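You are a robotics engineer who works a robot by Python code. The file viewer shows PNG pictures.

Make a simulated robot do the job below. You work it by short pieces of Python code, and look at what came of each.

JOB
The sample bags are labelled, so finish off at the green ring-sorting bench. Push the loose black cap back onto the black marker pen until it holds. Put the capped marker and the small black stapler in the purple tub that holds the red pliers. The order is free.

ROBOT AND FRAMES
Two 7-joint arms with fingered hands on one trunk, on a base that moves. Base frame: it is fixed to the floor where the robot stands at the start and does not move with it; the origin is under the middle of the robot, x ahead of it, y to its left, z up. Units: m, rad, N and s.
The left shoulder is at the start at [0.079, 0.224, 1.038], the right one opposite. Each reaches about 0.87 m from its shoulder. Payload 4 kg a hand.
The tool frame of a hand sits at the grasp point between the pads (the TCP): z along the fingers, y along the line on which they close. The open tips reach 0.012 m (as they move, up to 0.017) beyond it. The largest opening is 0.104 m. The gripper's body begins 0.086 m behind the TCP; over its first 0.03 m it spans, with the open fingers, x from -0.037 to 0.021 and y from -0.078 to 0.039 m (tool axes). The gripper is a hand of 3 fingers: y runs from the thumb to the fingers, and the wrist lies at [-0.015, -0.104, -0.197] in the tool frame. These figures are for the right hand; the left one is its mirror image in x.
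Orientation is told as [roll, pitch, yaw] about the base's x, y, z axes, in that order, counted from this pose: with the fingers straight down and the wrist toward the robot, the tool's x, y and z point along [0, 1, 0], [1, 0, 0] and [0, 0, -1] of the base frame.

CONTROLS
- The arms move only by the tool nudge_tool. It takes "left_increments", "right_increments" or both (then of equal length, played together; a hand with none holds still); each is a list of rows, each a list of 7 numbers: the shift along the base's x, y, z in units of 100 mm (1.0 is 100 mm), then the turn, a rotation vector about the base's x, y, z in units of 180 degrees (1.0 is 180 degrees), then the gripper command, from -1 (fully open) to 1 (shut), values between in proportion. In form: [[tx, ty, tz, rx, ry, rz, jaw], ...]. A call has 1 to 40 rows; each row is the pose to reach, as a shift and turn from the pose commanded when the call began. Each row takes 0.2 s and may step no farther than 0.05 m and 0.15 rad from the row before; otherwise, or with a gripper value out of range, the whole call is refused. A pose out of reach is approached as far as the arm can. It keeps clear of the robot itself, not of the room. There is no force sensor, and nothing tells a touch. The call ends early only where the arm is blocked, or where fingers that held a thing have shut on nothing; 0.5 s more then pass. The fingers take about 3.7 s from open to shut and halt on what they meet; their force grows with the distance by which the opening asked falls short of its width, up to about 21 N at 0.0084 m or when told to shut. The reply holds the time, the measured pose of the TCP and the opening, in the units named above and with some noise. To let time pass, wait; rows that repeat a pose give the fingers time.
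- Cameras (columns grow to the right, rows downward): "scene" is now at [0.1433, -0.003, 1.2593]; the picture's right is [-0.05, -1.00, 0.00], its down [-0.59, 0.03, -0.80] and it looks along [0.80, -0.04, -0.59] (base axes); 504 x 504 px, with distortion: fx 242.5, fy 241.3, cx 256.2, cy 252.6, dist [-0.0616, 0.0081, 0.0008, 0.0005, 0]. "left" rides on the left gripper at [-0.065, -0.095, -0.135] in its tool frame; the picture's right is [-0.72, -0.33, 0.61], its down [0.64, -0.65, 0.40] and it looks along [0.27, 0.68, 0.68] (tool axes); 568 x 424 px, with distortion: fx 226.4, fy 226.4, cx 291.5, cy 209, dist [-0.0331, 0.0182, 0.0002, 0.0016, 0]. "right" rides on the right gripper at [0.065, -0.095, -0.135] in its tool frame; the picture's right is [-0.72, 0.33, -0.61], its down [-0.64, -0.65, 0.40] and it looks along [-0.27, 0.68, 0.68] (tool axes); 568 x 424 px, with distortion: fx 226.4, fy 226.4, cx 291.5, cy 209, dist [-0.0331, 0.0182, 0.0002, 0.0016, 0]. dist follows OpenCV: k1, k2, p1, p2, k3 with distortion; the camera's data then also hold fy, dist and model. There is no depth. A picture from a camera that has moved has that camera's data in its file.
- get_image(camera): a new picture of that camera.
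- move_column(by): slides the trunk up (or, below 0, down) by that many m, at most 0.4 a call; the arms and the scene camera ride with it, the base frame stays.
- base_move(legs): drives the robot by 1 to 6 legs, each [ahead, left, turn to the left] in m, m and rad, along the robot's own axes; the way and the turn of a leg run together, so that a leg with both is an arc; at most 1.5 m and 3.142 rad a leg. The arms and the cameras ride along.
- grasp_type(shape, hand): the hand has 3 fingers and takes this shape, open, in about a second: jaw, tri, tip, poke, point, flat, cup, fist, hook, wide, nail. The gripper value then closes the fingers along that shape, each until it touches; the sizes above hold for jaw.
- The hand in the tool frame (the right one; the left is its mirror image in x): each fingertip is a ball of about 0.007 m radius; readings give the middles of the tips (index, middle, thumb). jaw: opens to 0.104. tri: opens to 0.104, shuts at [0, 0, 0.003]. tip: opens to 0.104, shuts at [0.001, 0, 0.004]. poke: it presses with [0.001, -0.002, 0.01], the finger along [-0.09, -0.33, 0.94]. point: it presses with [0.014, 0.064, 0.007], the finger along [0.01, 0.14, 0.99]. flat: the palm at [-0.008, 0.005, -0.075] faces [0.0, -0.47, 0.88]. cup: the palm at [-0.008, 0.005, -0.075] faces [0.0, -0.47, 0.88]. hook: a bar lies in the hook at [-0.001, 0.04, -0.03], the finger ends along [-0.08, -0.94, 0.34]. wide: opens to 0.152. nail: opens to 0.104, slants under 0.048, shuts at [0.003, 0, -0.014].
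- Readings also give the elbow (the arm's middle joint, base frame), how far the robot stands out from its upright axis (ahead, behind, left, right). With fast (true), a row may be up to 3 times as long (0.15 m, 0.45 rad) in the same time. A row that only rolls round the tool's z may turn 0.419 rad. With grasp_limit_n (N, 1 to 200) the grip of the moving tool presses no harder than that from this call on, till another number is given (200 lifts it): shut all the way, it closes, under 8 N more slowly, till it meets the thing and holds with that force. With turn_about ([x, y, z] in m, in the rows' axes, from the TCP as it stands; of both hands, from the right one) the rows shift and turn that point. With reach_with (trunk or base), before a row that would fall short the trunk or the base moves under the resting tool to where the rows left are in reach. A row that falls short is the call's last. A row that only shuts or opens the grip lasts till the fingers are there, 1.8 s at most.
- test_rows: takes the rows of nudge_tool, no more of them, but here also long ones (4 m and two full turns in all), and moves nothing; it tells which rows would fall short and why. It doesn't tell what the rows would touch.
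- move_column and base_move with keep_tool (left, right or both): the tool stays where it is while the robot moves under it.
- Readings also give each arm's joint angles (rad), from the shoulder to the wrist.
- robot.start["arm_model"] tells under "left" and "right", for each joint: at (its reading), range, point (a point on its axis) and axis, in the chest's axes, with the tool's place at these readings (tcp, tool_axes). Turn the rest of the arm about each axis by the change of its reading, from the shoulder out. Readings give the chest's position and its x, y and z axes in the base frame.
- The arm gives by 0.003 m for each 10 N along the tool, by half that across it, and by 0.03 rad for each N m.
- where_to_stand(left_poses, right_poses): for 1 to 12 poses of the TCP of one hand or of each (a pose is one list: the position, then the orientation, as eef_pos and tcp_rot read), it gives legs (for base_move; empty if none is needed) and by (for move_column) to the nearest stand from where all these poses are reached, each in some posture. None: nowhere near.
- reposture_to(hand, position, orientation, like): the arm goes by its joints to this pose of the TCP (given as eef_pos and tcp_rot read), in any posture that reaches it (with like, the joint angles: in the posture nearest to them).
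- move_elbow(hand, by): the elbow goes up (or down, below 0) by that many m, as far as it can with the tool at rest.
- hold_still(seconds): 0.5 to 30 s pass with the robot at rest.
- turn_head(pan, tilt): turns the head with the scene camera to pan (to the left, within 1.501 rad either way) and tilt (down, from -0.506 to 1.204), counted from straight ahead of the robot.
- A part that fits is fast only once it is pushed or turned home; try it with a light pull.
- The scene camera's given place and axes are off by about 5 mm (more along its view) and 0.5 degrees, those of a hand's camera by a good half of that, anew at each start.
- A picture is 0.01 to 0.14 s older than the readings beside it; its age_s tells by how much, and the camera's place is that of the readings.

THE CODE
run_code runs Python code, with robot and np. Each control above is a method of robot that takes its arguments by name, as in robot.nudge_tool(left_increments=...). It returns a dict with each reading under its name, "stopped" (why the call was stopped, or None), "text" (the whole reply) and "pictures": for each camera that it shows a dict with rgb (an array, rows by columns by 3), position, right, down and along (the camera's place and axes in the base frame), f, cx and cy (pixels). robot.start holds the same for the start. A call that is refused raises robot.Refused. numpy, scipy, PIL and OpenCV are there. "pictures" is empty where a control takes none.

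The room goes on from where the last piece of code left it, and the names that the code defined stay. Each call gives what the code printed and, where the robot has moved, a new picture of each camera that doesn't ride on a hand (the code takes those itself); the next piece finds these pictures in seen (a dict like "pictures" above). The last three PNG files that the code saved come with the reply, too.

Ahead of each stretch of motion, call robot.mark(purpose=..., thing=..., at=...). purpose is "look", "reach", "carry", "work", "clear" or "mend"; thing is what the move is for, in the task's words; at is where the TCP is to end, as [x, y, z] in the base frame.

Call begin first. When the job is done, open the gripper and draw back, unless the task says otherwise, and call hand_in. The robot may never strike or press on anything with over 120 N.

Request:
begin()

```text
The code runs in /workdir/runs/start0.
time: 0.0
left_eef_pos: [0.5195, 0.3526, 0.9339]
left_tcp_rot: [-0.002, 0.002, 0.001]
left_gripper_width: 0.1037
left_shape: jaw
left_fingertips: [[-0.0064, 0.0579, 0.0024], [0.0112, 0.0593, 0.0035], [0.0009, -0.0595, 0.002]]
left_joint angles: [0.464, 1.04, 0.157, 2.082, 1.026, -1.78, 0.482]
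left_elbow: [0.2092, 0.4932, 0.9178]
right_eef_pos: [0.5923, -0.1472, 0.9554]
right_tcp_rot: [-0.002, 0.001, -0.001]
right_gripper_width: 0.1035
right_shape: jaw
right_fingertips: [[0.0055, 0.0582, 0.0031], [-0.0121, 0.0587, 0.0044], [-0.0001, -0.0587, 0.0017]]
right_joint angles: [0.955, 0.552, -0.25, 1.915, 0.606, -2.012, 0.668]
right_elbow: [0.3543, -0.338, 0.9173]
trunk travel left (down, up): [-0.451, 0.489]
robot x, y, heading: [0.004, 0.0013, 0.001]
stands out: [0.668, 0.346, 0.572, 0.411]
chest position: [0.0025, 0.0006, 1.0359]
chest axes: [[1.0, 0.0, -0.0026], [0.0, 1.0, -0.0009], [0.0026, 0.0009, 1.0]]
head pan, tilt: [-0.045, 0.635]
at 0 s; pictures: scene
```

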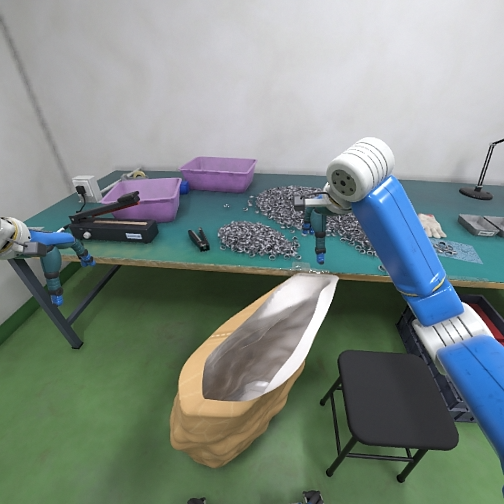

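```python
import cv2, json
from PIL import Image
print({k:(v if k not in('pictures','text') else None) for k,v in robot.start.items()})
def save(p,name,scale=1,crop=None):
    im=p['rgb'] if isinstance(p,dict) else p
    if crop: im=im[crop[1]:crop[3],crop[0]:crop[2]]
    im=cv2.resize(im,None,fx=scale,fy=scale,interpolation=cv2.INTER_CUBIC)
    Image.fromarray(im).save(name)
r=robot.get_image(camera='scene'); print(r.keys()); 
s0=r['pictures']['scene']; print({k:v for k,v in s0.items() if k!='rgb'})
save(s0,'a.png',3,(0,120,504,320))
l0=robot.get_image(camera='left')['pictures']['left']; save(l0,'b.png',2)
r0=robot.get_image(camera='right')['pictures']['right']; save(r0,'c.png',2)
```

```text
{'stopped': None, 'text': None, 'time': 0.0, 'left_eef_pos': [0.5195, 0.3526, 0.9339], 'left_tcp_rot': [-0.002, 0.002, 0.001], 'left_gripper_width': 0.1037, 'left_shape': 'jaw', 'left_fingertips': [[-0.0064, 0.0579, 0.0024], [0.0112, 0.0593, 0.0035], [0.0009, -0.0595, 0.002]], 'left_joint angles': [0.464, 1.04, 0.157, 2.082, 1.026, -1.78, 0.482], 'left_elbow': [0.2092, 0.4932, 0.9178], 'right_eef_pos': [0.5923, -0.1472, 0.9554], 'right_tcp_rot': [-0.002, 0.001, -0.001], 'right_gripper_width': 0.1035, 'right_shape': 'jaw', 'right_fingertips': [[0.0055, 0.0582, 0.0031], [-0.0121, 0.0587, 0.0044], [-0.0001, -0.0587, 0.0017]], 'right_joint angles': [0.955, 0.552, -0.25, 1.915, 0.606, -2.012, 0.668], 'right_elbow': [0.3543, -0.338, 0.9173], 'trunk travel left (down, up)': [-0.451, 0.489], 'robot x, y, heading': [0.004, 0.0013, 0.001], 'stands out': [0.668, 0.346, 0.572, 0.411], 'chest position': [0.0025, 0.0006, 1.0359], 'chest axes': [[1.0, 0.0, -0.0026], [0.0, 1.0, -0.0009], [0.0026, 0.0009, 1.0]], 'head pan, tilt': [-0.045, 0.635], 'pictures': None, 'arm_model': {'left': {'at': [0.46513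, 1.04074, 0.15673, 2.08218, 1.02625, -1.77936, 0.48189], 'range': [[-1.15192, 2.96706], [-0.40143, 2.56563], [-2.56563, 2.56563], [0.03491, 2.51327], [-2.86234, 2.86234], [-2.00713, 2.00713], [-3.00197, 3.00197]], 'point': [[0.0674, 0.154, 0.0012], [0.0766, 0.2234, 0.0034], [0.1085, 0.304, -0.0378], [0.2079, 0.4907, -0.1175], [0.2867, 0.4655, -0.0501], [0.4096, 0.3667, 0.0998], [0.4429, 0.3667, 0.056]], 'axis': [[0.0008, -0.9551, -0.2964], [0.8927, -0.1329, 0.4306], [-0.3321, -0.84, 0.4292], [0.4402, -0.5404, -0.7171], [-0.565, 0.454, -0.689], [-0.3689, -0.8859, -0.2813], [-0.605, -0.0008, 0.7962]], 'slides': [False, False, False, False, False, False, False], 'tcp': [0.5149, 0.3518, -0.097], 'tool_axes': [[-0.0001, 1.0, 0.0009], [1.0, 0.0001, 0.004], [0.004, 0.0009, -1.0]]}, 'right': {'at': [0.95557, 0.55222, -0.24906, 1.91393, 0.60545, -2.01254, 0.66898], 'range': [[-1.15192, 2.96706], [-0.40143, 2.56563], [-2.56563, 2.56563], [0.03491, 2.51327], [-2.86234, 2.86234], [-2.00713, 2.00713], [-3.00197, 3.00197]], 'point': [[0.0674, -0.156, 0.0009], [0.0842, -0.2234, 0.0092], [0.1603, -0.2621, -0.0348], [0.3559, -0.3389, -0.1179], [0.4157, -0.2883, -0.0454], [0.4824, -0.1664, 0.122], [0.5156, -0.1664, 0.0782]], 'axis': [[-0.0008, -0.9556, 0.2946], [-0.5752, -0.2406, -0.7818], [0.7919, -0.4032, -0.4586], [-0.0568, -0.7963, 0.6022], [0.3061, 0.5602, 0.7697], [0.4942, -0.7846, 0.3745], [0.6047, 0.0007, -0.7965]], 'slides': [False, False, False, False, False, False, False], 'tcp': [0.5875, -0.1512, -0.0748], 'tool_axes': [[-0.0002, 1.0, 0.0007], [1.0, 0.0002, 0.0036], [0.0036, 0.0007, -1.0]]}}}
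dict_keys(['stopped', 'text', 'taken', 'pictures'])
{'position': array([ 0.1433, -0.003 ,  1.2593]), 'right': array([-0.0456, -0.999 ,  0.001 ]), 'down': array([-0.5942,  0.0263, -0.8039]), 'along': array([ 0.803 , -0.0373, -0.5948]), 'f': 242.5, 'cx': 256.2, 'cy': 252.6, 'fy': 241.3, 'dist': array([-0.0616,  0.0081,  0.0008,  0.0005,  0.    ]), 'model': 'radial', 'age_s': 0.036}
at 0 s; pictures: a.png, b.png, c.png
```

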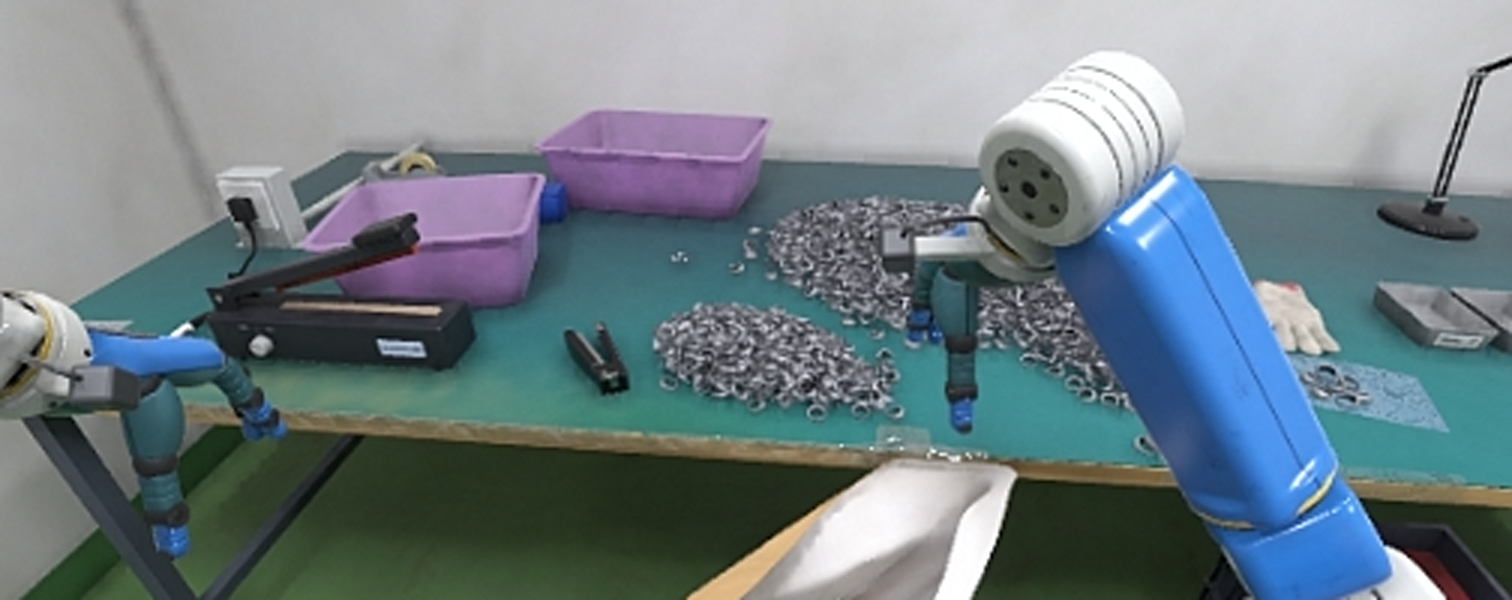

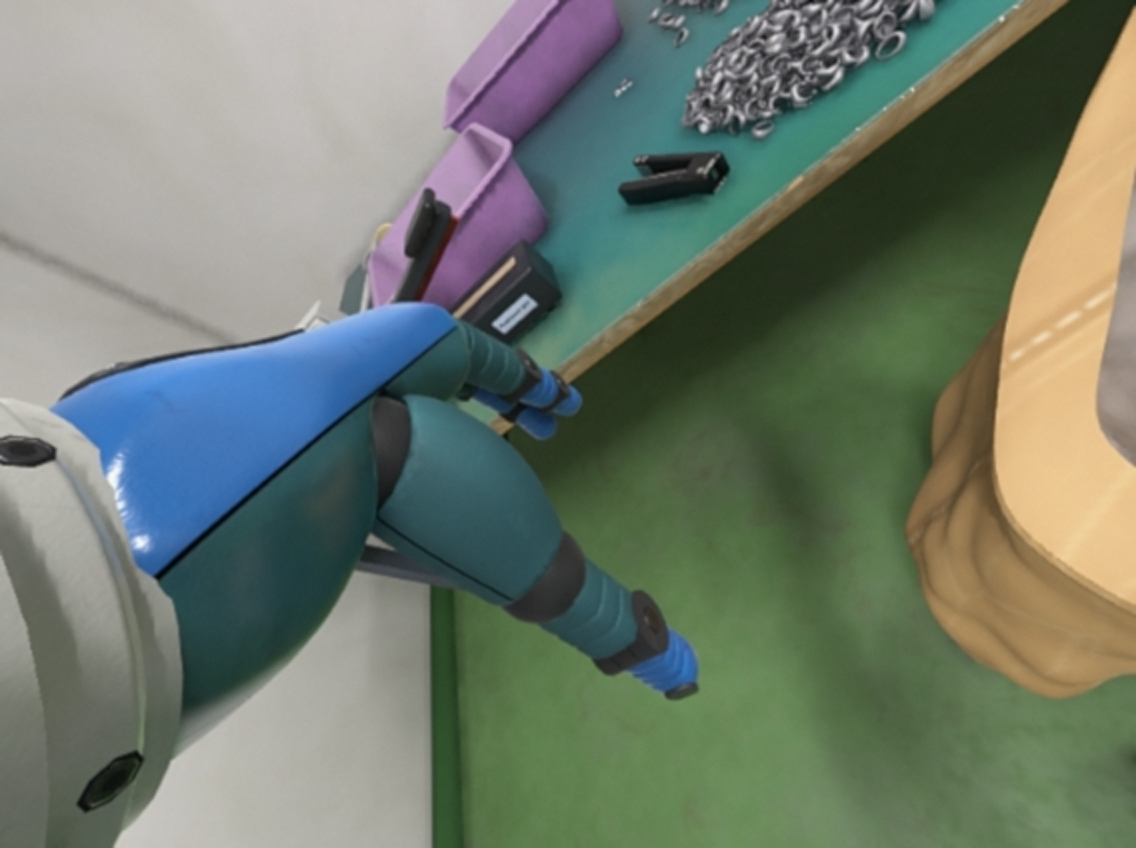

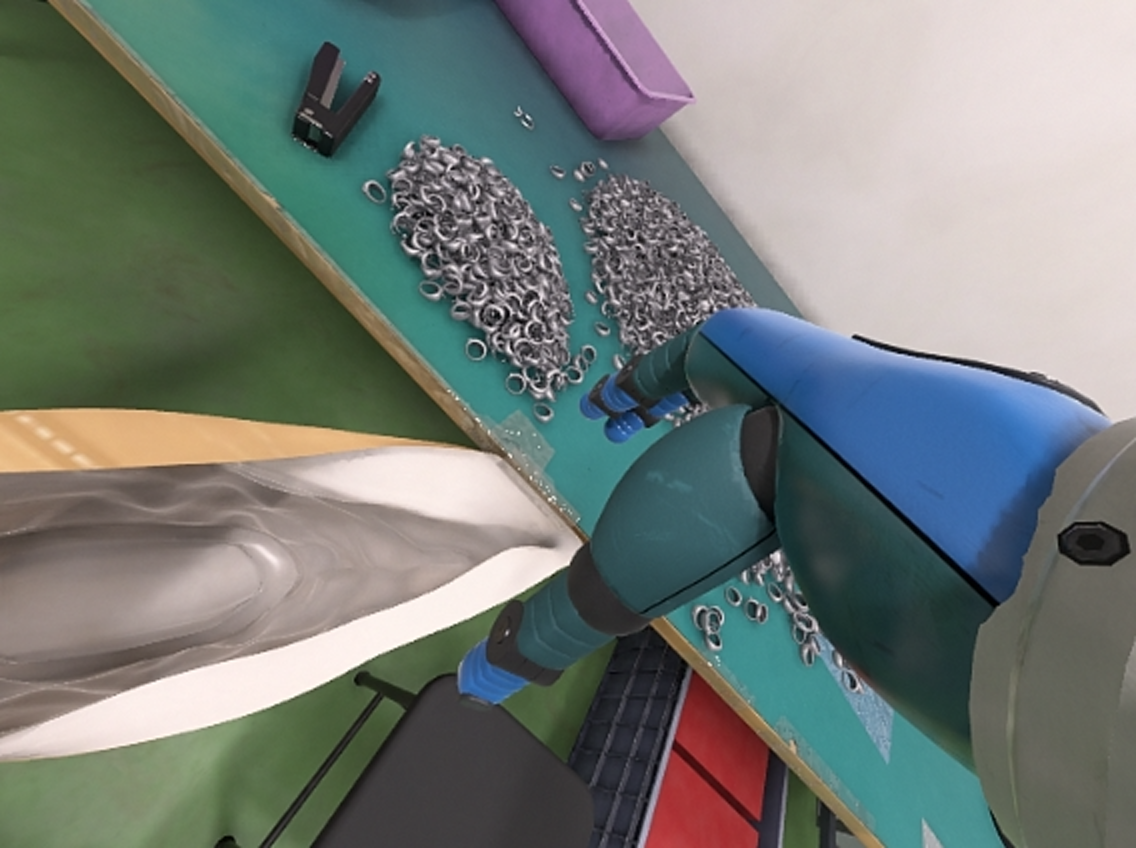

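```python
def K(p): return np.array([[p['f'],0,p['cx']],[0,p.get('fy',p['f']),p['cy']],[0,0,1.]])
def Rm(p): return np.array([p['right'],p['down'],p['along']],float)
def ray(p,u,v):
    n=cv2.undistortPointsIter(np.array([[[u,v]]],float),K(p),np.array(p['dist'],float),None,None,(3,100,1e-9))[0,0]
    d=Rm(p).T@np.array([n[0],n[1],1]); return np.array(p['position'],float),d/np.linalg.norm(d)
def onz(p,u,v,z):
    o,d=ray(p,u,v); return o+d*(z-o[2])/d[2]
def proj(p,X):
    X=np.atleast_2d(np.array(X,float)); c=(X-np.array(p['position']))@Rm(p).T
    return cv2.projectPoints(c,np.zeros(3),np.zeros(3),K(p),np.array(p['dist'],float))[0][:,0]
def tri(*obs):
    A=np.zeros((3,3));b=np.zeros(3);rs=[]
    for p,u,v in obs:
        o,d=ray(p,u,v);M=np.eye(3)-np.outer(d,d);A+=M;b+=M@o;rs.append((o,M))
    X=np.linalg.solve(A,b); return X,[round(float(np.linalg.norm(M@(X-o))),4) for o,M in rs]
np.set_printoptions(precision=4,suppress=True)
print(tri((s0,601/3,120+324/3),(l0,637/2,161/2),(r0,374/2,77/2)))
print(tri((s0,568/3,120+333/3),(l0,620/2,188/2),(r0,329/2,44/2)))
print(tri((s0,897/3,120+411/3),(r0,543/2,411/2)))
print(tri((s0,667/3,120+383/3),(l0,763/2,129/2),(r0,374/2,191/2)))
robot.mark(purpose='look',thing='black marker pen and its cap',at=robot.start['left_eef_pos'])
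r=robot.turn_head(pan=0.55,tilt=0.6); print(r['text'])
s1=robot.get_image(camera='scene')['pictures']['scene']; save(s1,'a.png',2.5)
```

```text
(array([0.9888, 0.1841, 0.7722]), [0.0081, 0.007, 0.0014])
(array([0.9648, 0.2225, 0.7758]), [0.0093, 0.0071, 0.0022])
(array([ 0.821 , -0.1834,  0.7331]), [0.004, 0.004])
(array([0.8713, 0.0877, 0.7561]), [0.0077, 0.0068, 0.001])
time: 1.4
left_eef_pos: [0.5194, 0.3525, 0.9342]
left_tcp_rot: [-0.002, 0.002, 0.001]
left_gripper_width: 0.1037
left_shape: jaw
left_fingertips: [[-0.0064, 0.0579, 0.0024], [0.0112, 0.0593, 0.0035], [0.0009, -0.0595, 0.002]]
left_joint angles: [0.466, 1.04, 0.157, 2.08, 1.028, -1.78, 0.482]
left_elbow: [0.212, 0.4929, 0.9162]
right_eef_pos: [0.5923, -0.1473, 0.955]
right_tcp_rot: [-0.002, 0.001, -0.001]
right_gripper_width: 0.1035
right_shape: jaw
right_fingertips: [[0.0055, 0.0582, 0.0031], [-0.0121, 0.0587, 0.0044], [-0.0001, -0.0587, 0.0017]]
right_joint angles: [0.955, 0.552, -0.25, 1.913, 0.606, -2.012, 0.668]
right_elbow: [0.3543, -0.338, 0.9173]
trunk travel left (down, up): [-0.451, 0.489]
robot x, y, heading: [0.004, 0.0013, 0.001]
stands out: [0.669, 0.346, 0.572, 0.411]
chest position: [0.0025, 0.0007, 1.0359]
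chest axes: [[1.0, 0.0, -0.0025], [0.0, 1.0, -0.0009], [0.0025, 0.0009, 1.0]]
head pan, tilt: [0.548, 0.6]
at 1 s; pictures: scene, a.png
```

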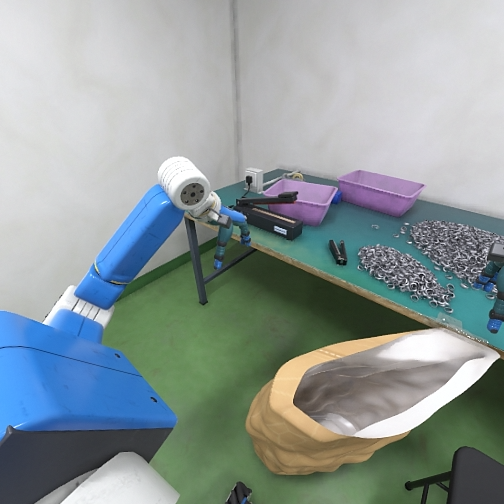

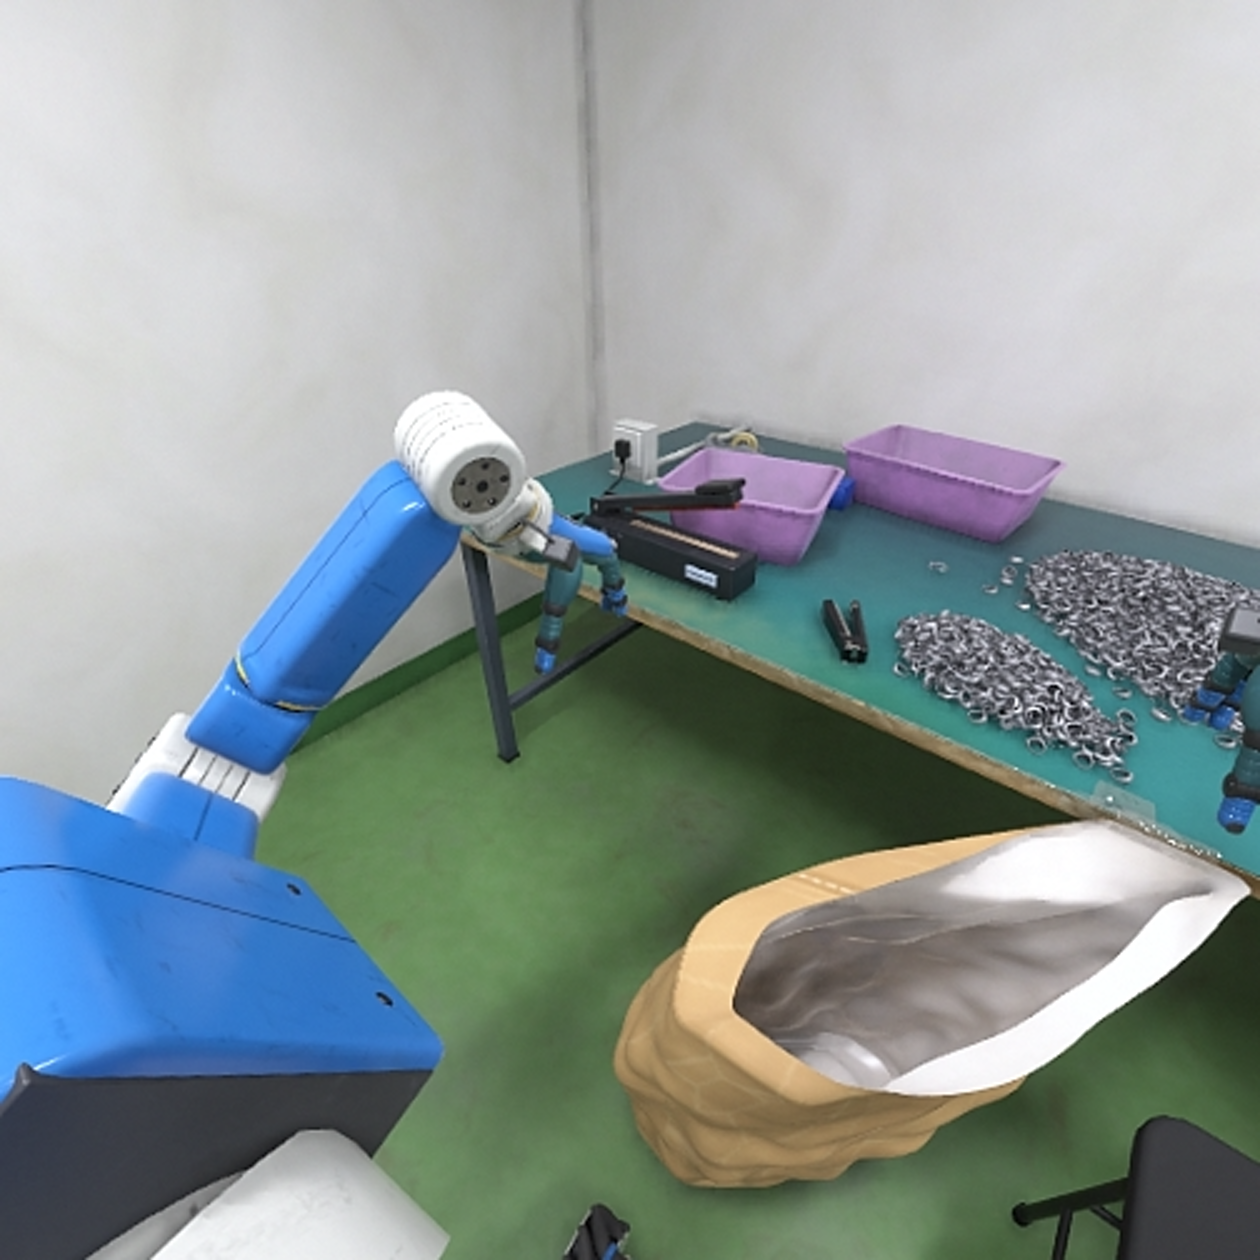

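```python
robot.mark(purpose='look',thing='purple tub that holds the red pliers',at=[0.5195,0.3526,1.284])
r=robot.move_column(by=0.35); print(r['text'])
s2=robot.get_image(camera='scene')['pictures']['scene']; save(s2,'a.png',4,(170,160,504,400))
l1=robot.get_image(camera='left')['pictures']['left']; save(l1,'b.png',2)
r1=robot.get_image(camera='right')['pictures']['right']; save(r1,'c.png',2)
```

```text
time: 6.3
left_eef_pos: [0.5206, 0.3537, 1.2843]
left_tcp_rot: [-0.002, 0.004, 0.001]
left_gripper_width: 0.1037
left_shape: jaw
left_fingertips: [[-0.0064, 0.0579, 0.0024], [0.0112, 0.0593, 0.0035], [0.0009, -0.0595, 0.002]]
left_joint angles: [0.463, 1.038, 0.157, 2.084, 1.026, -1.78, 0.483]
left_elbow: [0.2104, 0.492, 1.2676]
right_eef_pos: [0.5925, -0.1484, 1.3056]
right_tcp_rot: [-0.002, 0.003, -0.001]
right_gripper_width: 0.1035
right_shape: jaw
right_fingertips: [[0.0055, 0.0582, 0.0031], [-0.0121, 0.0587, 0.0044], [-0.0001, -0.0587, 0.0017]]
right_joint angles: [0.953, 0.552, -0.248, 1.916, 0.606, -2.014, 0.668]
right_elbow: [0.3581, -0.3378, 1.266]
trunk travel left (down, up): [-0.801, 0.139]
robot x, y, heading: [0.004, 0.0013, 0.001]
stands out: [0.669, 0.346, 0.573, 0.411]
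chest position: [0.0037, 0.0023, 1.3852]
chest axes: [[1.0, 0.0, -0.0028], [0.0, 1.0, -0.0009], [0.0028, 0.0009, 1.0]]
head pan, tilt: [0.548, 0.6]
at 6 s; pictures: scene, a.png, b.png, c.png
```

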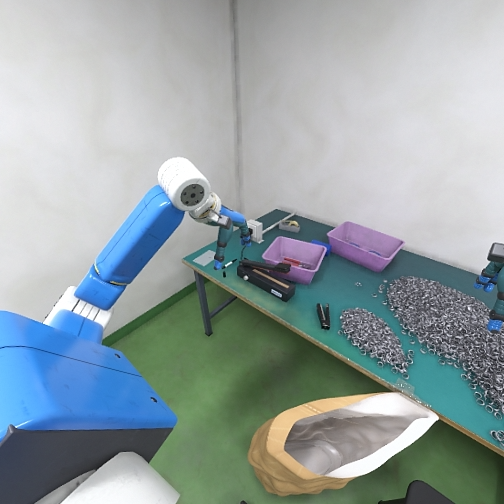

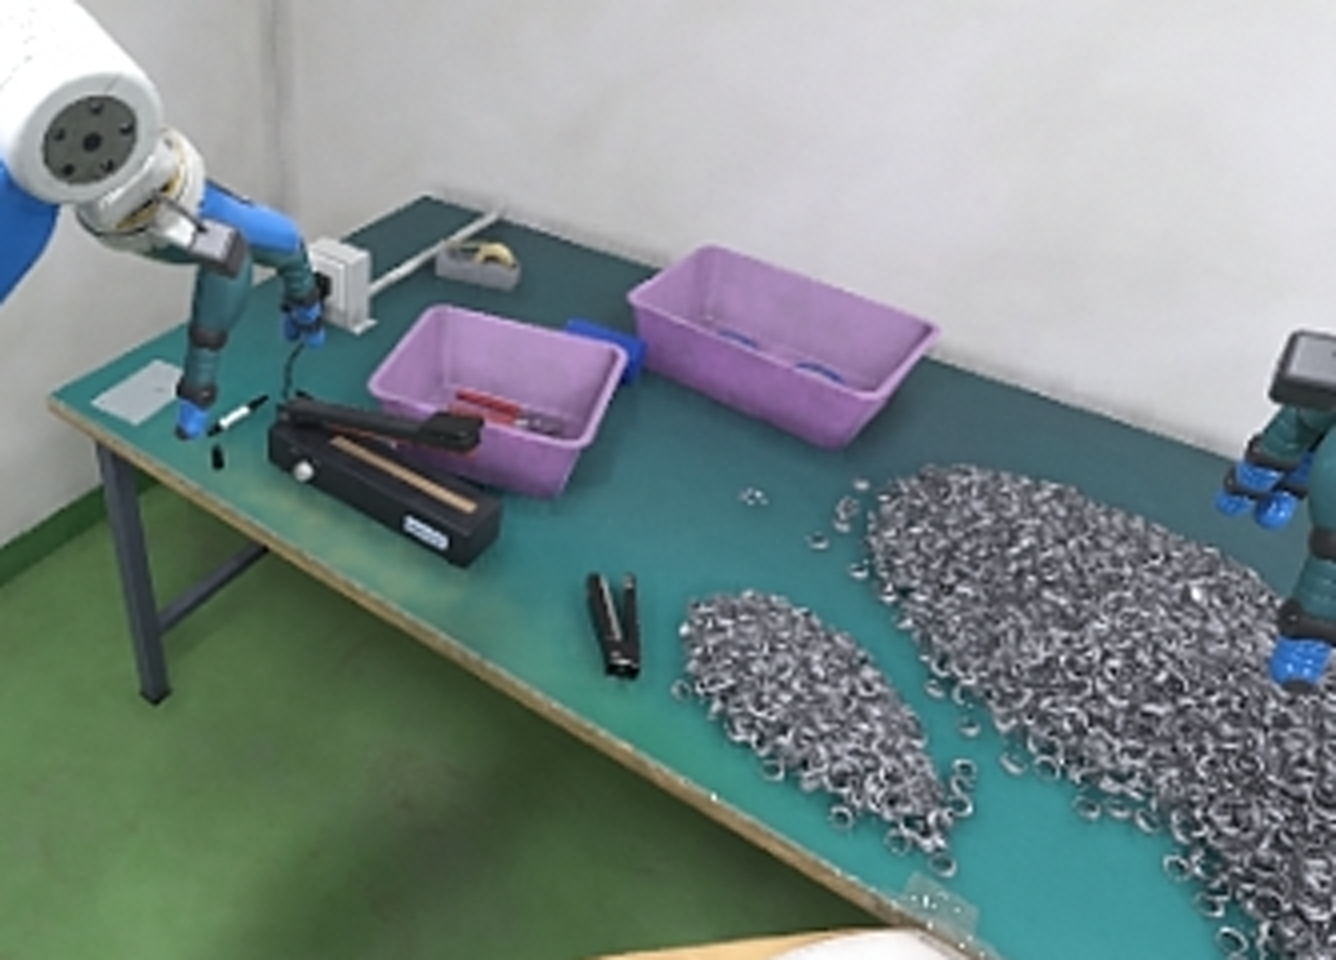

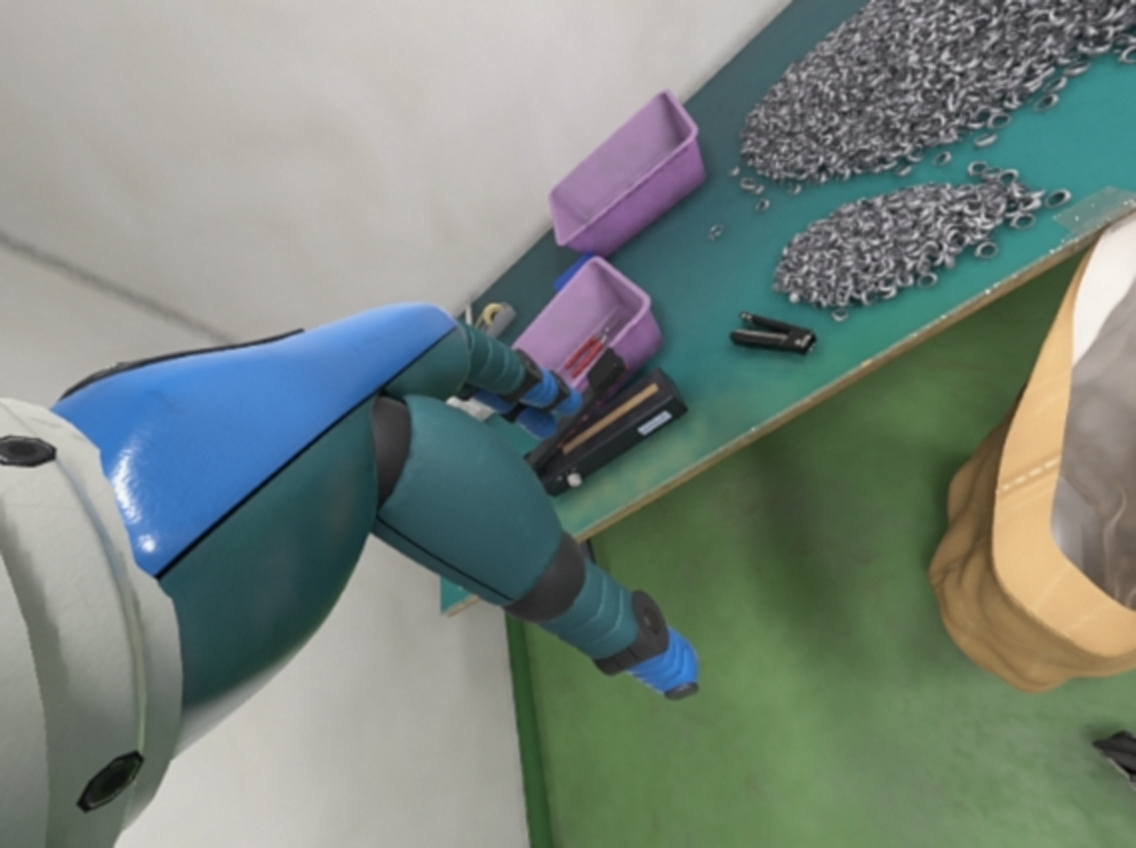

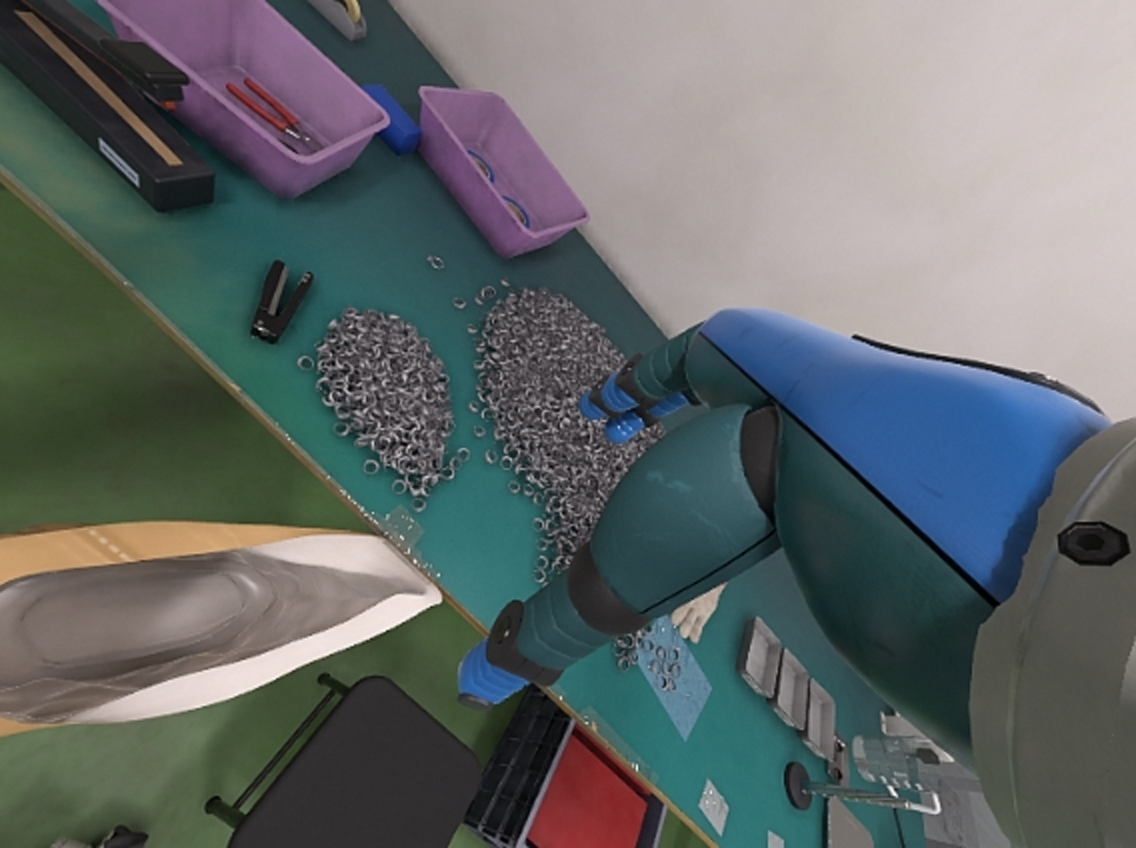

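```python
c=lambda u,v:(170+u/4,160+v/4)
print('stapler',tri((s2,*c(630,577)),(l1,742/2,316/2),(r1,310/2,274/2),(l0,637/2,161/2),(r0,374/2,77/2)))
print('ring',tri((s2,*c(943,862)),(l1,1058/2,198/2),(r1,417/2,503/2),(r0,543/2,411/2),(s0,897/3,120+411/3)))
print('ring',tri((s2,*c(682,689)),(l1,840/2,315/2),(r1,305/2,361/2),(l0,763/2,129/2),(r0,374/2,191/2)))
Z=0.75
for n,(u,v) in dict(corner=(50,396),edge1=(400,618),edge2=(880,910),back=(428,195),mtip=(206,434),mend=(268,398),cap=(218,467),captop=(216,446),seal1=(270,460),seal2=(462,568),seal3=(497,540),stap1=(622,675),stap2=(593,577),stap3=(630,577),bag=(135,400)).items(): print(n,onz(s2,*c(u,v),Z))
for n,(u,v) in dict(t1=(368,385),t2=(440,305),t3=(628,347),t4=(580,450)).items(): print(n,onz(s2,*c(u,v),0.86))
print('leg',onz(s2,*c(155,700),0),onz(s1,510/2.5,760/2.5,0),'wall',onz(s2,*c(0,590),0),onz(s1,300/2.5,755/2.5,0),onz(s1,470/2.5,655/2.5,0))
for u,v in [(615,1060),(690,1185),(800,1180),(1020,1090),(690,930),(800,870)]: print('sack',onz(s1,u/2.5,v/2.5,0.05),onz(s1,u/2.5,v/2.5,0.3),onz(s1,u/2.5,v/2.5,0.5))
print('wheel',onz(s1,600/2.5,1210/2.5,0.05),onz(s0,312,492,0.05))
save(s2,'a.png',12,(190,235,270,305))
```

```text
stapler (array([0.9922, 0.1841, 0.774 ]), [0.0118, 0.0046, 0.005, 0.0039, 0.0034])
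ring (array([ 0.8063, -0.1799,  0.7503]), [0.0067, 0.0087, 0.0078, 0.0049, 0.0056])
ring (array([0.874 , 0.0864, 0.7593]), [0.0097, 0.0042, 0.0053, 0.003, 0.0039])
corner [0.9083 1.0477 0.75  ]
edge1 [0.8043 0.386  0.75  ]
edge2 [ 0.7263 -0.1406  0.75  ]
back [1.8579 0.8951 0.75  ]
mtip [0.9587 0.787  0.75  ]
mend [1.0768 0.7617 0.75  ]
cap [0.9093 0.7276 0.75  ]
captop [0.9444 0.758  0.75  ]
seal1 [0.9588 0.6754 0.75  ]
seal2 [0.9121 0.3596 0.75  ]
seal3 [0.9781 0.3431 0.75  ]
stap1 [0.8578 0.1413 0.75  ]
stap2 [0.9799 0.2181 0.75  ]
stap3 [1.0029 0.1797 0.75  ]
bag [0.9682 0.9298 0.75  ]
t1 [1.0501 0.5736 0.86  ]
t2 [1.2885 0.5863 0.86  ]
t3 [1.3236 0.3048 0.86  ]
t4 [1.0661 0.2824 0.86  ]
leg [0.9518 0.989  0.    ] [0.9564 0.9837 0.    ] wall [0.9927 1.473  0.    ] [0.647  1.5136 0.    ] [1.2608 1.4363 0.    ]
sack [0.4685 0.3083 0.05  ] [0.399  0.2548 0.3   ] [0.3433 0.2119 0.5   ]
sack [0.3806 0.1126 0.05  ] [0.3292 0.0994 0.3   ] [0.288  0.0889 0.5   ]
sack [ 0.4734 -0.0316  0.05  ] [ 0.4029 -0.015   0.3   ] [ 0.3464 -0.0018  0.5   ]
sack [ 0.7801 -0.3193  0.05  ] [ 0.6463 -0.2434  0.3   ] [ 0.5393 -0.1827  0.5   ]
sack [0.7524 0.3088 0.05  ] [0.6243 0.2552 0.3   ] [0.5219 0.2123 0.5   ]
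sack [1.0061 0.1617 0.05  ] [0.8257 0.1384 0.3   ] [0.6813 0.1197 0.5   ]
wheel [0.2828 0.2141 0.05  ] [ 0.2826 -0.2155  0.05  ]
at 6 s; pictures: a.png
```

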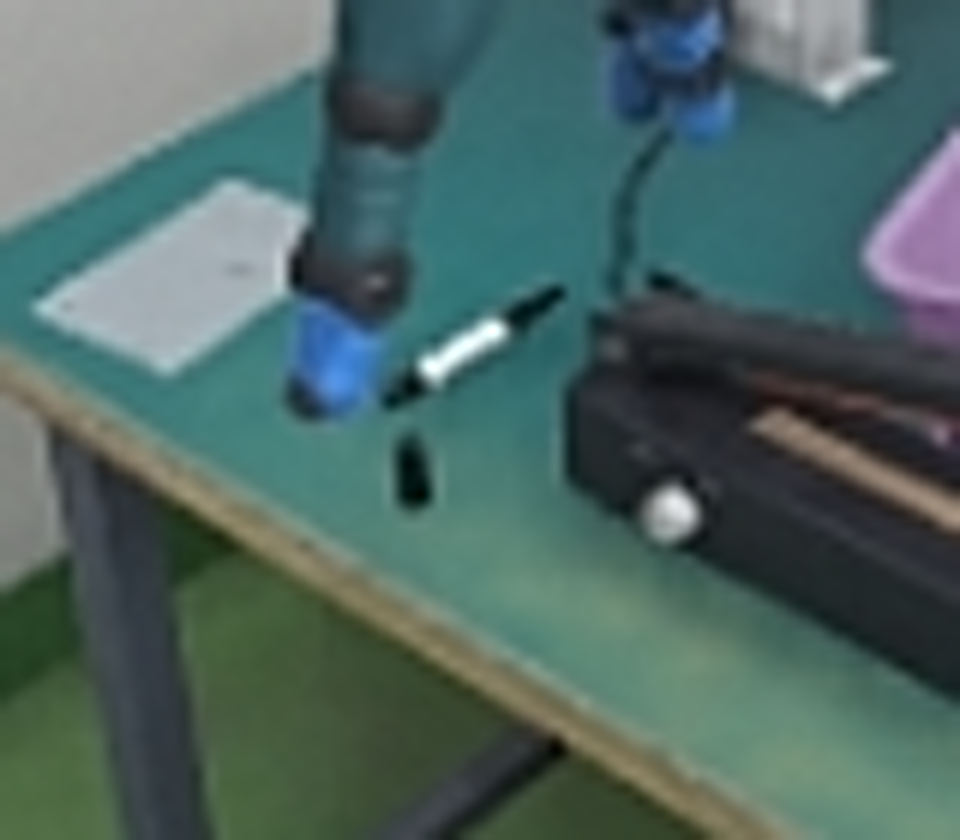

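```python
for u,v in [(1040,690),(930,580),(950,480),(1000,400)]: print('sack',[onz(l1,u/2,v/2,z) for z in (0.05,0.2,0.35)])
for u,v in [(1050,695),(908,535),(935,420),(1000,325)]: print('sack0',[onz(l0,u/2,v/2,z) for z in (0.05,0.2,0.35)])
print('wheel',onz(l1,1095/2,742/2,0.06),onz(l1,1095/2,742/2,0.12),onz(r1,125/2,826/2,0.06),onz(r1,147/2,836/2,0.06))
r=robot.where_to_stand(left_poses=[[1.02,0.775,0.76,0,0,-1.75]],right_poses=[[0.925,0.742,0.76,0,0,1.2],[0.92,0.17,0.765,0,0,-1.1],[1.16,0.42,0.79,0,0,-0.2]])
print(r['text'])
```

```text
sack [array([0.3839, 0.2227, 0.05  ]), array([0.3885, 0.23  , 0.2   ]), array([0.3931, 0.2373, 0.35  ])]
sack [array([0.6264, 0.2286, 0.05  ]), array([0.6045, 0.2352, 0.2   ]), array([0.5825, 0.2419, 0.35  ])]
sack [array([0.7824, 0.0318, 0.05  ]), array([0.7434, 0.06  , 0.2   ]), array([0.7043, 0.0882, 0.35  ])]
sack [array([ 0.8726, -0.1854,  0.05  ]), array([ 0.8237, -0.1334,  0.2   ]), array([ 0.7748, -0.0814,  0.35  ])]
sack0 [array([0.3869, 0.234 , 0.05  ]), array([0.3925, 0.2421, 0.2   ]), array([0.3982, 0.2502, 0.35  ])]
sack0 [array([0.6528, 0.2168, 0.05  ]), array([0.6193, 0.2274, 0.2   ]), array([0.5858, 0.2381, 0.35  ])]
sack0 [array([0.7958, 0.0305, 0.05  ]), array([0.7412, 0.0685, 0.2   ]), array([0.6867, 0.1066, 0.35  ])]
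sack0 [array([ 0.8745, -0.1795,  0.05  ]), array([ 0.8084, -0.1105,  0.2   ]), array([ 0.7422, -0.0415,  0.35  ])]
wheel [0.2988 0.2192 0.06  ] [0.3044 0.2223 0.12  ] [ 0.3006 -0.1834  0.06  ] [ 0.2983 -0.2257  0.06  ]
legs: [[0.525, 0.525, 0.0]]
by: -0.3
at 6 s; pictures: scene
```

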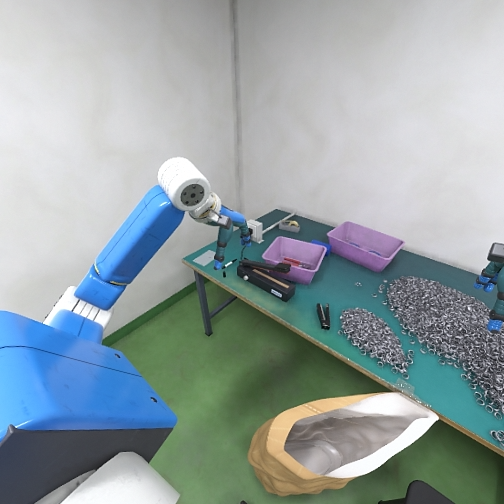

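```python
from scipy.spatial.transform import Rotation as Ro, Slerp
from scipy.optimize import least_squares
AM=robot.start['arm_model']
R0=np.array([[0,1,0],[1,0,0],[0,0,-1.]]).T
def rpy2R(e): return Ro.from_euler('xyz',e).as_matrix()@R0
def R2rpy(R): return Ro.from_matrix(R@R0.T).as_euler('xyz')
def rod(a,t):
    Kx=np.array([[0,-a[2],a[1]],[a[2],0,-a[0]],[-a[1],a[0],0]]); return np.eye(3)+np.sin(t)*Kx+(1-np.cos(t))*Kx@Kx
AMn={h:{k:np.array(v,float) for k,v in AM[h].items()} for h in AM}
for h in AMn: AMn[h]['axis']/=np.linalg.norm(AMn[h]['axis'],axis=1)[:,None]
def fk(h,q):
    m=AMn[h];R=np.eye(3);t=np.zeros(3);pts=[]
    for i in range(7):
        p=m['point'][i];pts.append(R@p+t);Ri=rod(m['axis'][i],q[i]-m['at'][i])
        t=t+R@(p-Ri@p);R=R@Ri
    return R@m['tcp']+t,R@m['tool_axes'].T,np.array(pts)
def ik(h,p,R,chest,yaw,q0=None,w=0.01):
    C=rod([0,0,1],yaw);pl=C.T@(np.array(p)-chest);Rl=C.T@R;m=AMn[h]
    lo,hi=m['range'].T; q0=np.clip(m['at'] if q0 is None else np.array(q0),lo+.02,hi-.02)
    def f(q):
        a,B,_=fk(h,q);return np.r_[(a-pl)*5,cv2.Rodrigues(B@Rl.T)[0].ravel(),w*(q-q0)]
    s=least_squares(f,q0,bounds=(lo,hi),max_nfev=60);e=f(s.x)
    return s.x,np.linalg.norm(e[:3])/5,np.linalg.norm(e[3:6]),fk(h,s.x)[2]@C.T+chest
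for ch in ([0.47,0.68,1.12],[0.5,0.68,1.2]):
  print(ch)
  for h,P in [('left',[1.02,0.775,0.76,0,0,-1.75]),('right',[0.925,0.742,0.76,0,0,-0.85]),('right',[0.925,0.742,0.76,0,0,2.3]),('right',[0.92,0.17,0.765,0,0,-1.1]),('right',[1.16,0.42,0.79,0,0,-0.2]),('left',[1.16,0.48,0.79,0,0,-0.2]),('left',[1.16,0.48,0.79,0,-0.3,-0.6]),('right',[1.02,0.775,0.76,0,0,1.35])]:
    q,ep,er,pts=ik(h,P[:3],rpy2R(P[3:]),np.array(ch),-0.15);print(h,P,q.round(2),round(ep,3),round(er,3),pts[3].round(2))
```

```text
[0.47, 0.68, 1.12]
left [1.02, 0.775, 0.76, 0, 0, -1.75] [ 0.48  0.57 -0.27  1.53  1.29 -1.59 -1.15] 0.0 0.0 [0.77 1.01 0.9 ]
right [0.925, 0.742, 0.76, 0, 0, -0.85] [ 0.47 -0.35 -0.85  1.44 -0.55 -2.01  1.5 ] 0.0 0.0 [0.66 0.57 0.86]
right [0.925, 0.742, 0.76, 0, 0, 2.3] [ 0.81 -0.05 -0.63  1.18  1.14 -1.76 -1.45] 0.0 0.0 [0.76 0.48 0.91]
right [0.92, 0.17, 0.765, 0, 0, -1.1] [ 0.15  0.68 -0.04  1.86  0.12 -1.64  1.09] 0.0 0.0 [0.55 0.24 0.88]
right [1.16, 0.42, 0.79, 0, 0, -0.2] [ 0.8   0.4  -0.47  1.24  0.36 -1.25  0.58] 0.0 0.0 [0.75 0.33 0.94]
left [1.16, 0.48, 0.79, 0, 0, -0.2] [ 1.11 -0.06 -0.62  0.75  0.21 -1.14  0.78] 0.0 0.0 [0.85 0.75 0.99]
left [1.16, 0.48, 0.79, 0, -0.3, -0.6] [ 0.84  0.07 -0.59  1.11  0.23 -0.83  0.39] 0.0 0.0 [0.82 0.82 0.92]
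right [1.02, 0.775, 0.76, 0, 0, 1.35] [ 0.83 -0.04 -0.64  1.16  0.89 -1.26 -0.66] 0.0 0.0 [0.76 0.47 0.92]
[0.5, 0.68, 1.2]
left [1.02, 0.775, 0.76, 0, 0, -1.75] [ 0.36  0.54 -0.34  1.5   1.24 -1.45 -1.25] 0.0 0.0 [0.76 1.02 0.95]
right [0.925, 0.742, 0.76, 0, 0, -0.85] [ 0.56 -0.17 -1.13  1.37 -0.19 -1.96  1.87] 0.0 0.0 [0.71 0.52 0.94]
right [0.925, 0.742, 0.76, 0, 0, 2.3] [ 0.68 -0.04 -0.73  1.15  1.09 -1.63 -1.54] 0.0 0.0 [0.76 0.47 0.96]
right [0.92, 0.17, 0.765, 0, 0, -1.1] [ 0.01  0.63 -0.09  1.79  0.05 -1.44  1.15] 0.0 0.0 [0.54 0.26 0.94]
right [1.16, 0.42, 0.79, 0, 0, -0.2] [ 0.66  0.39 -0.52  1.25  0.29 -1.12  0.63] 0.0 0.0 [0.75 0.33 0.98]
left [1.16, 0.48, 0.79, 0, 0, -0.2] [ 0.98 -0.1  -0.67  0.72  0.11 -1.03  0.85] 0.0 0.0 [0.85 0.76 1.03]
left [1.16, 0.48, 0.79, 0, -0.3, -0.6] [ 0.71  0.01 -0.61  1.05  0.1  -0.68  0.42] 0.0 0.0 [0.82 0.82 0.97]
right [1.02, 0.775, 0.76, 0, 0, 1.35] [ 0.7  -0.03 -0.73  1.13  0.87 -1.11 -0.72] 0.0 0.0 [0.76 0.47 0.97]
at 6 s; pictures: none, as the robot has not moved
```

```python
robot.mark(purpose='look',thing='floor on the way to the black marker pen',at=[0.5206,0.3537,1.2843])
r=robot.turn_head(pan=1.5,tilt=0.8)
```

```text
at 8 s; pictures: scene
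```

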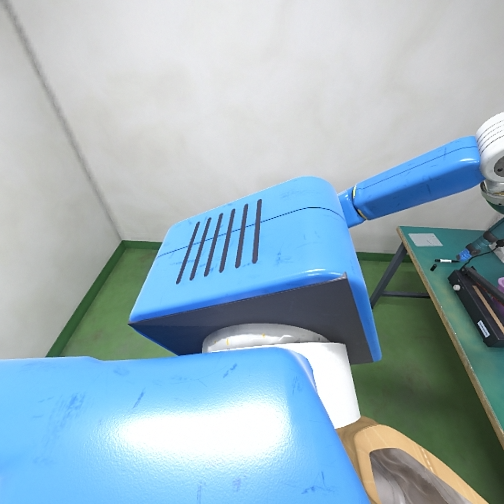

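```python
s3=seen['scene'];print(onz(s3,60,357,0),onz(s3,125,248,0))
robot.mark(purpose='reach',thing='black marker pen and its cap',at=[1.03,0.98,1.05])
robot.turn_head(pan=0.0,tilt=0.85)
r=robot.base_move(legs=[[0,0.65,0],[0.461,0.085,-0.15]]);print(r['text'])
s4=robot.get_image(camera='scene')['pictures']['scene']; save(s4,'a.png',2.5)
l2=robot.get_image(camera='left')['pictures']['left']; save(l2,'b.png',2)
r2=robot.get_image(camera='right')['pictures']['right']; save(r2,'c.png',2)
```

```text
[-1.2174  0.7482  0.    ] [-1.0779  1.7822  0.    ]
time: 16.6
left_eef_pos: [1.0362, 0.9777, 1.2837]
left_tcp_rot: [-0.003, 0.003, -0.151]
left_gripper_width: 0.1037
left_shape: jaw
left_fingertips: [[-0.0064, 0.0579, 0.0024], [0.0112, 0.0593, 0.0035], [0.0009, -0.0595, 0.002]]
left_joint angles: [0.464, 1.04, 0.159, 2.084, 1.028, -1.782, 0.483]
left_elbow: [0.7501, 1.1558, 1.263]
right_eef_pos: [1.0325, 0.468, 1.3052]
right_tcp_rot: [-0.002, 0.004, -0.149]
right_gripper_width: 0.1036
right_shape: jaw
right_fingertips: [[0.0055, 0.0582, 0.0031], [-0.0121, 0.0587, 0.0044], [-0.0001, -0.0587, 0.0017]]
right_joint angles: [0.956, 0.552, -0.25, 1.915, 0.606, -2.014, 0.668]
right_elbow: [0.7709, 0.3172, 1.2662]
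trunk travel left (down, up): [-0.801, 0.139]
robot x, y, heading: [0.4663, 0.7056, -0.148]
stands out: [0.67, 0.347, 0.573, 0.41]
chest position: [0.473, 0.706, 1.385]
chest axes: [[0.9887, -0.1496, -0.0035], [0.1496, 0.9887, -0.001], [0.0036, 0.0005, 1.0]]
head pan, tilt: [0.002, 0.85]
at 17 s; pictures: scene, a.png, b.png, c.png
```

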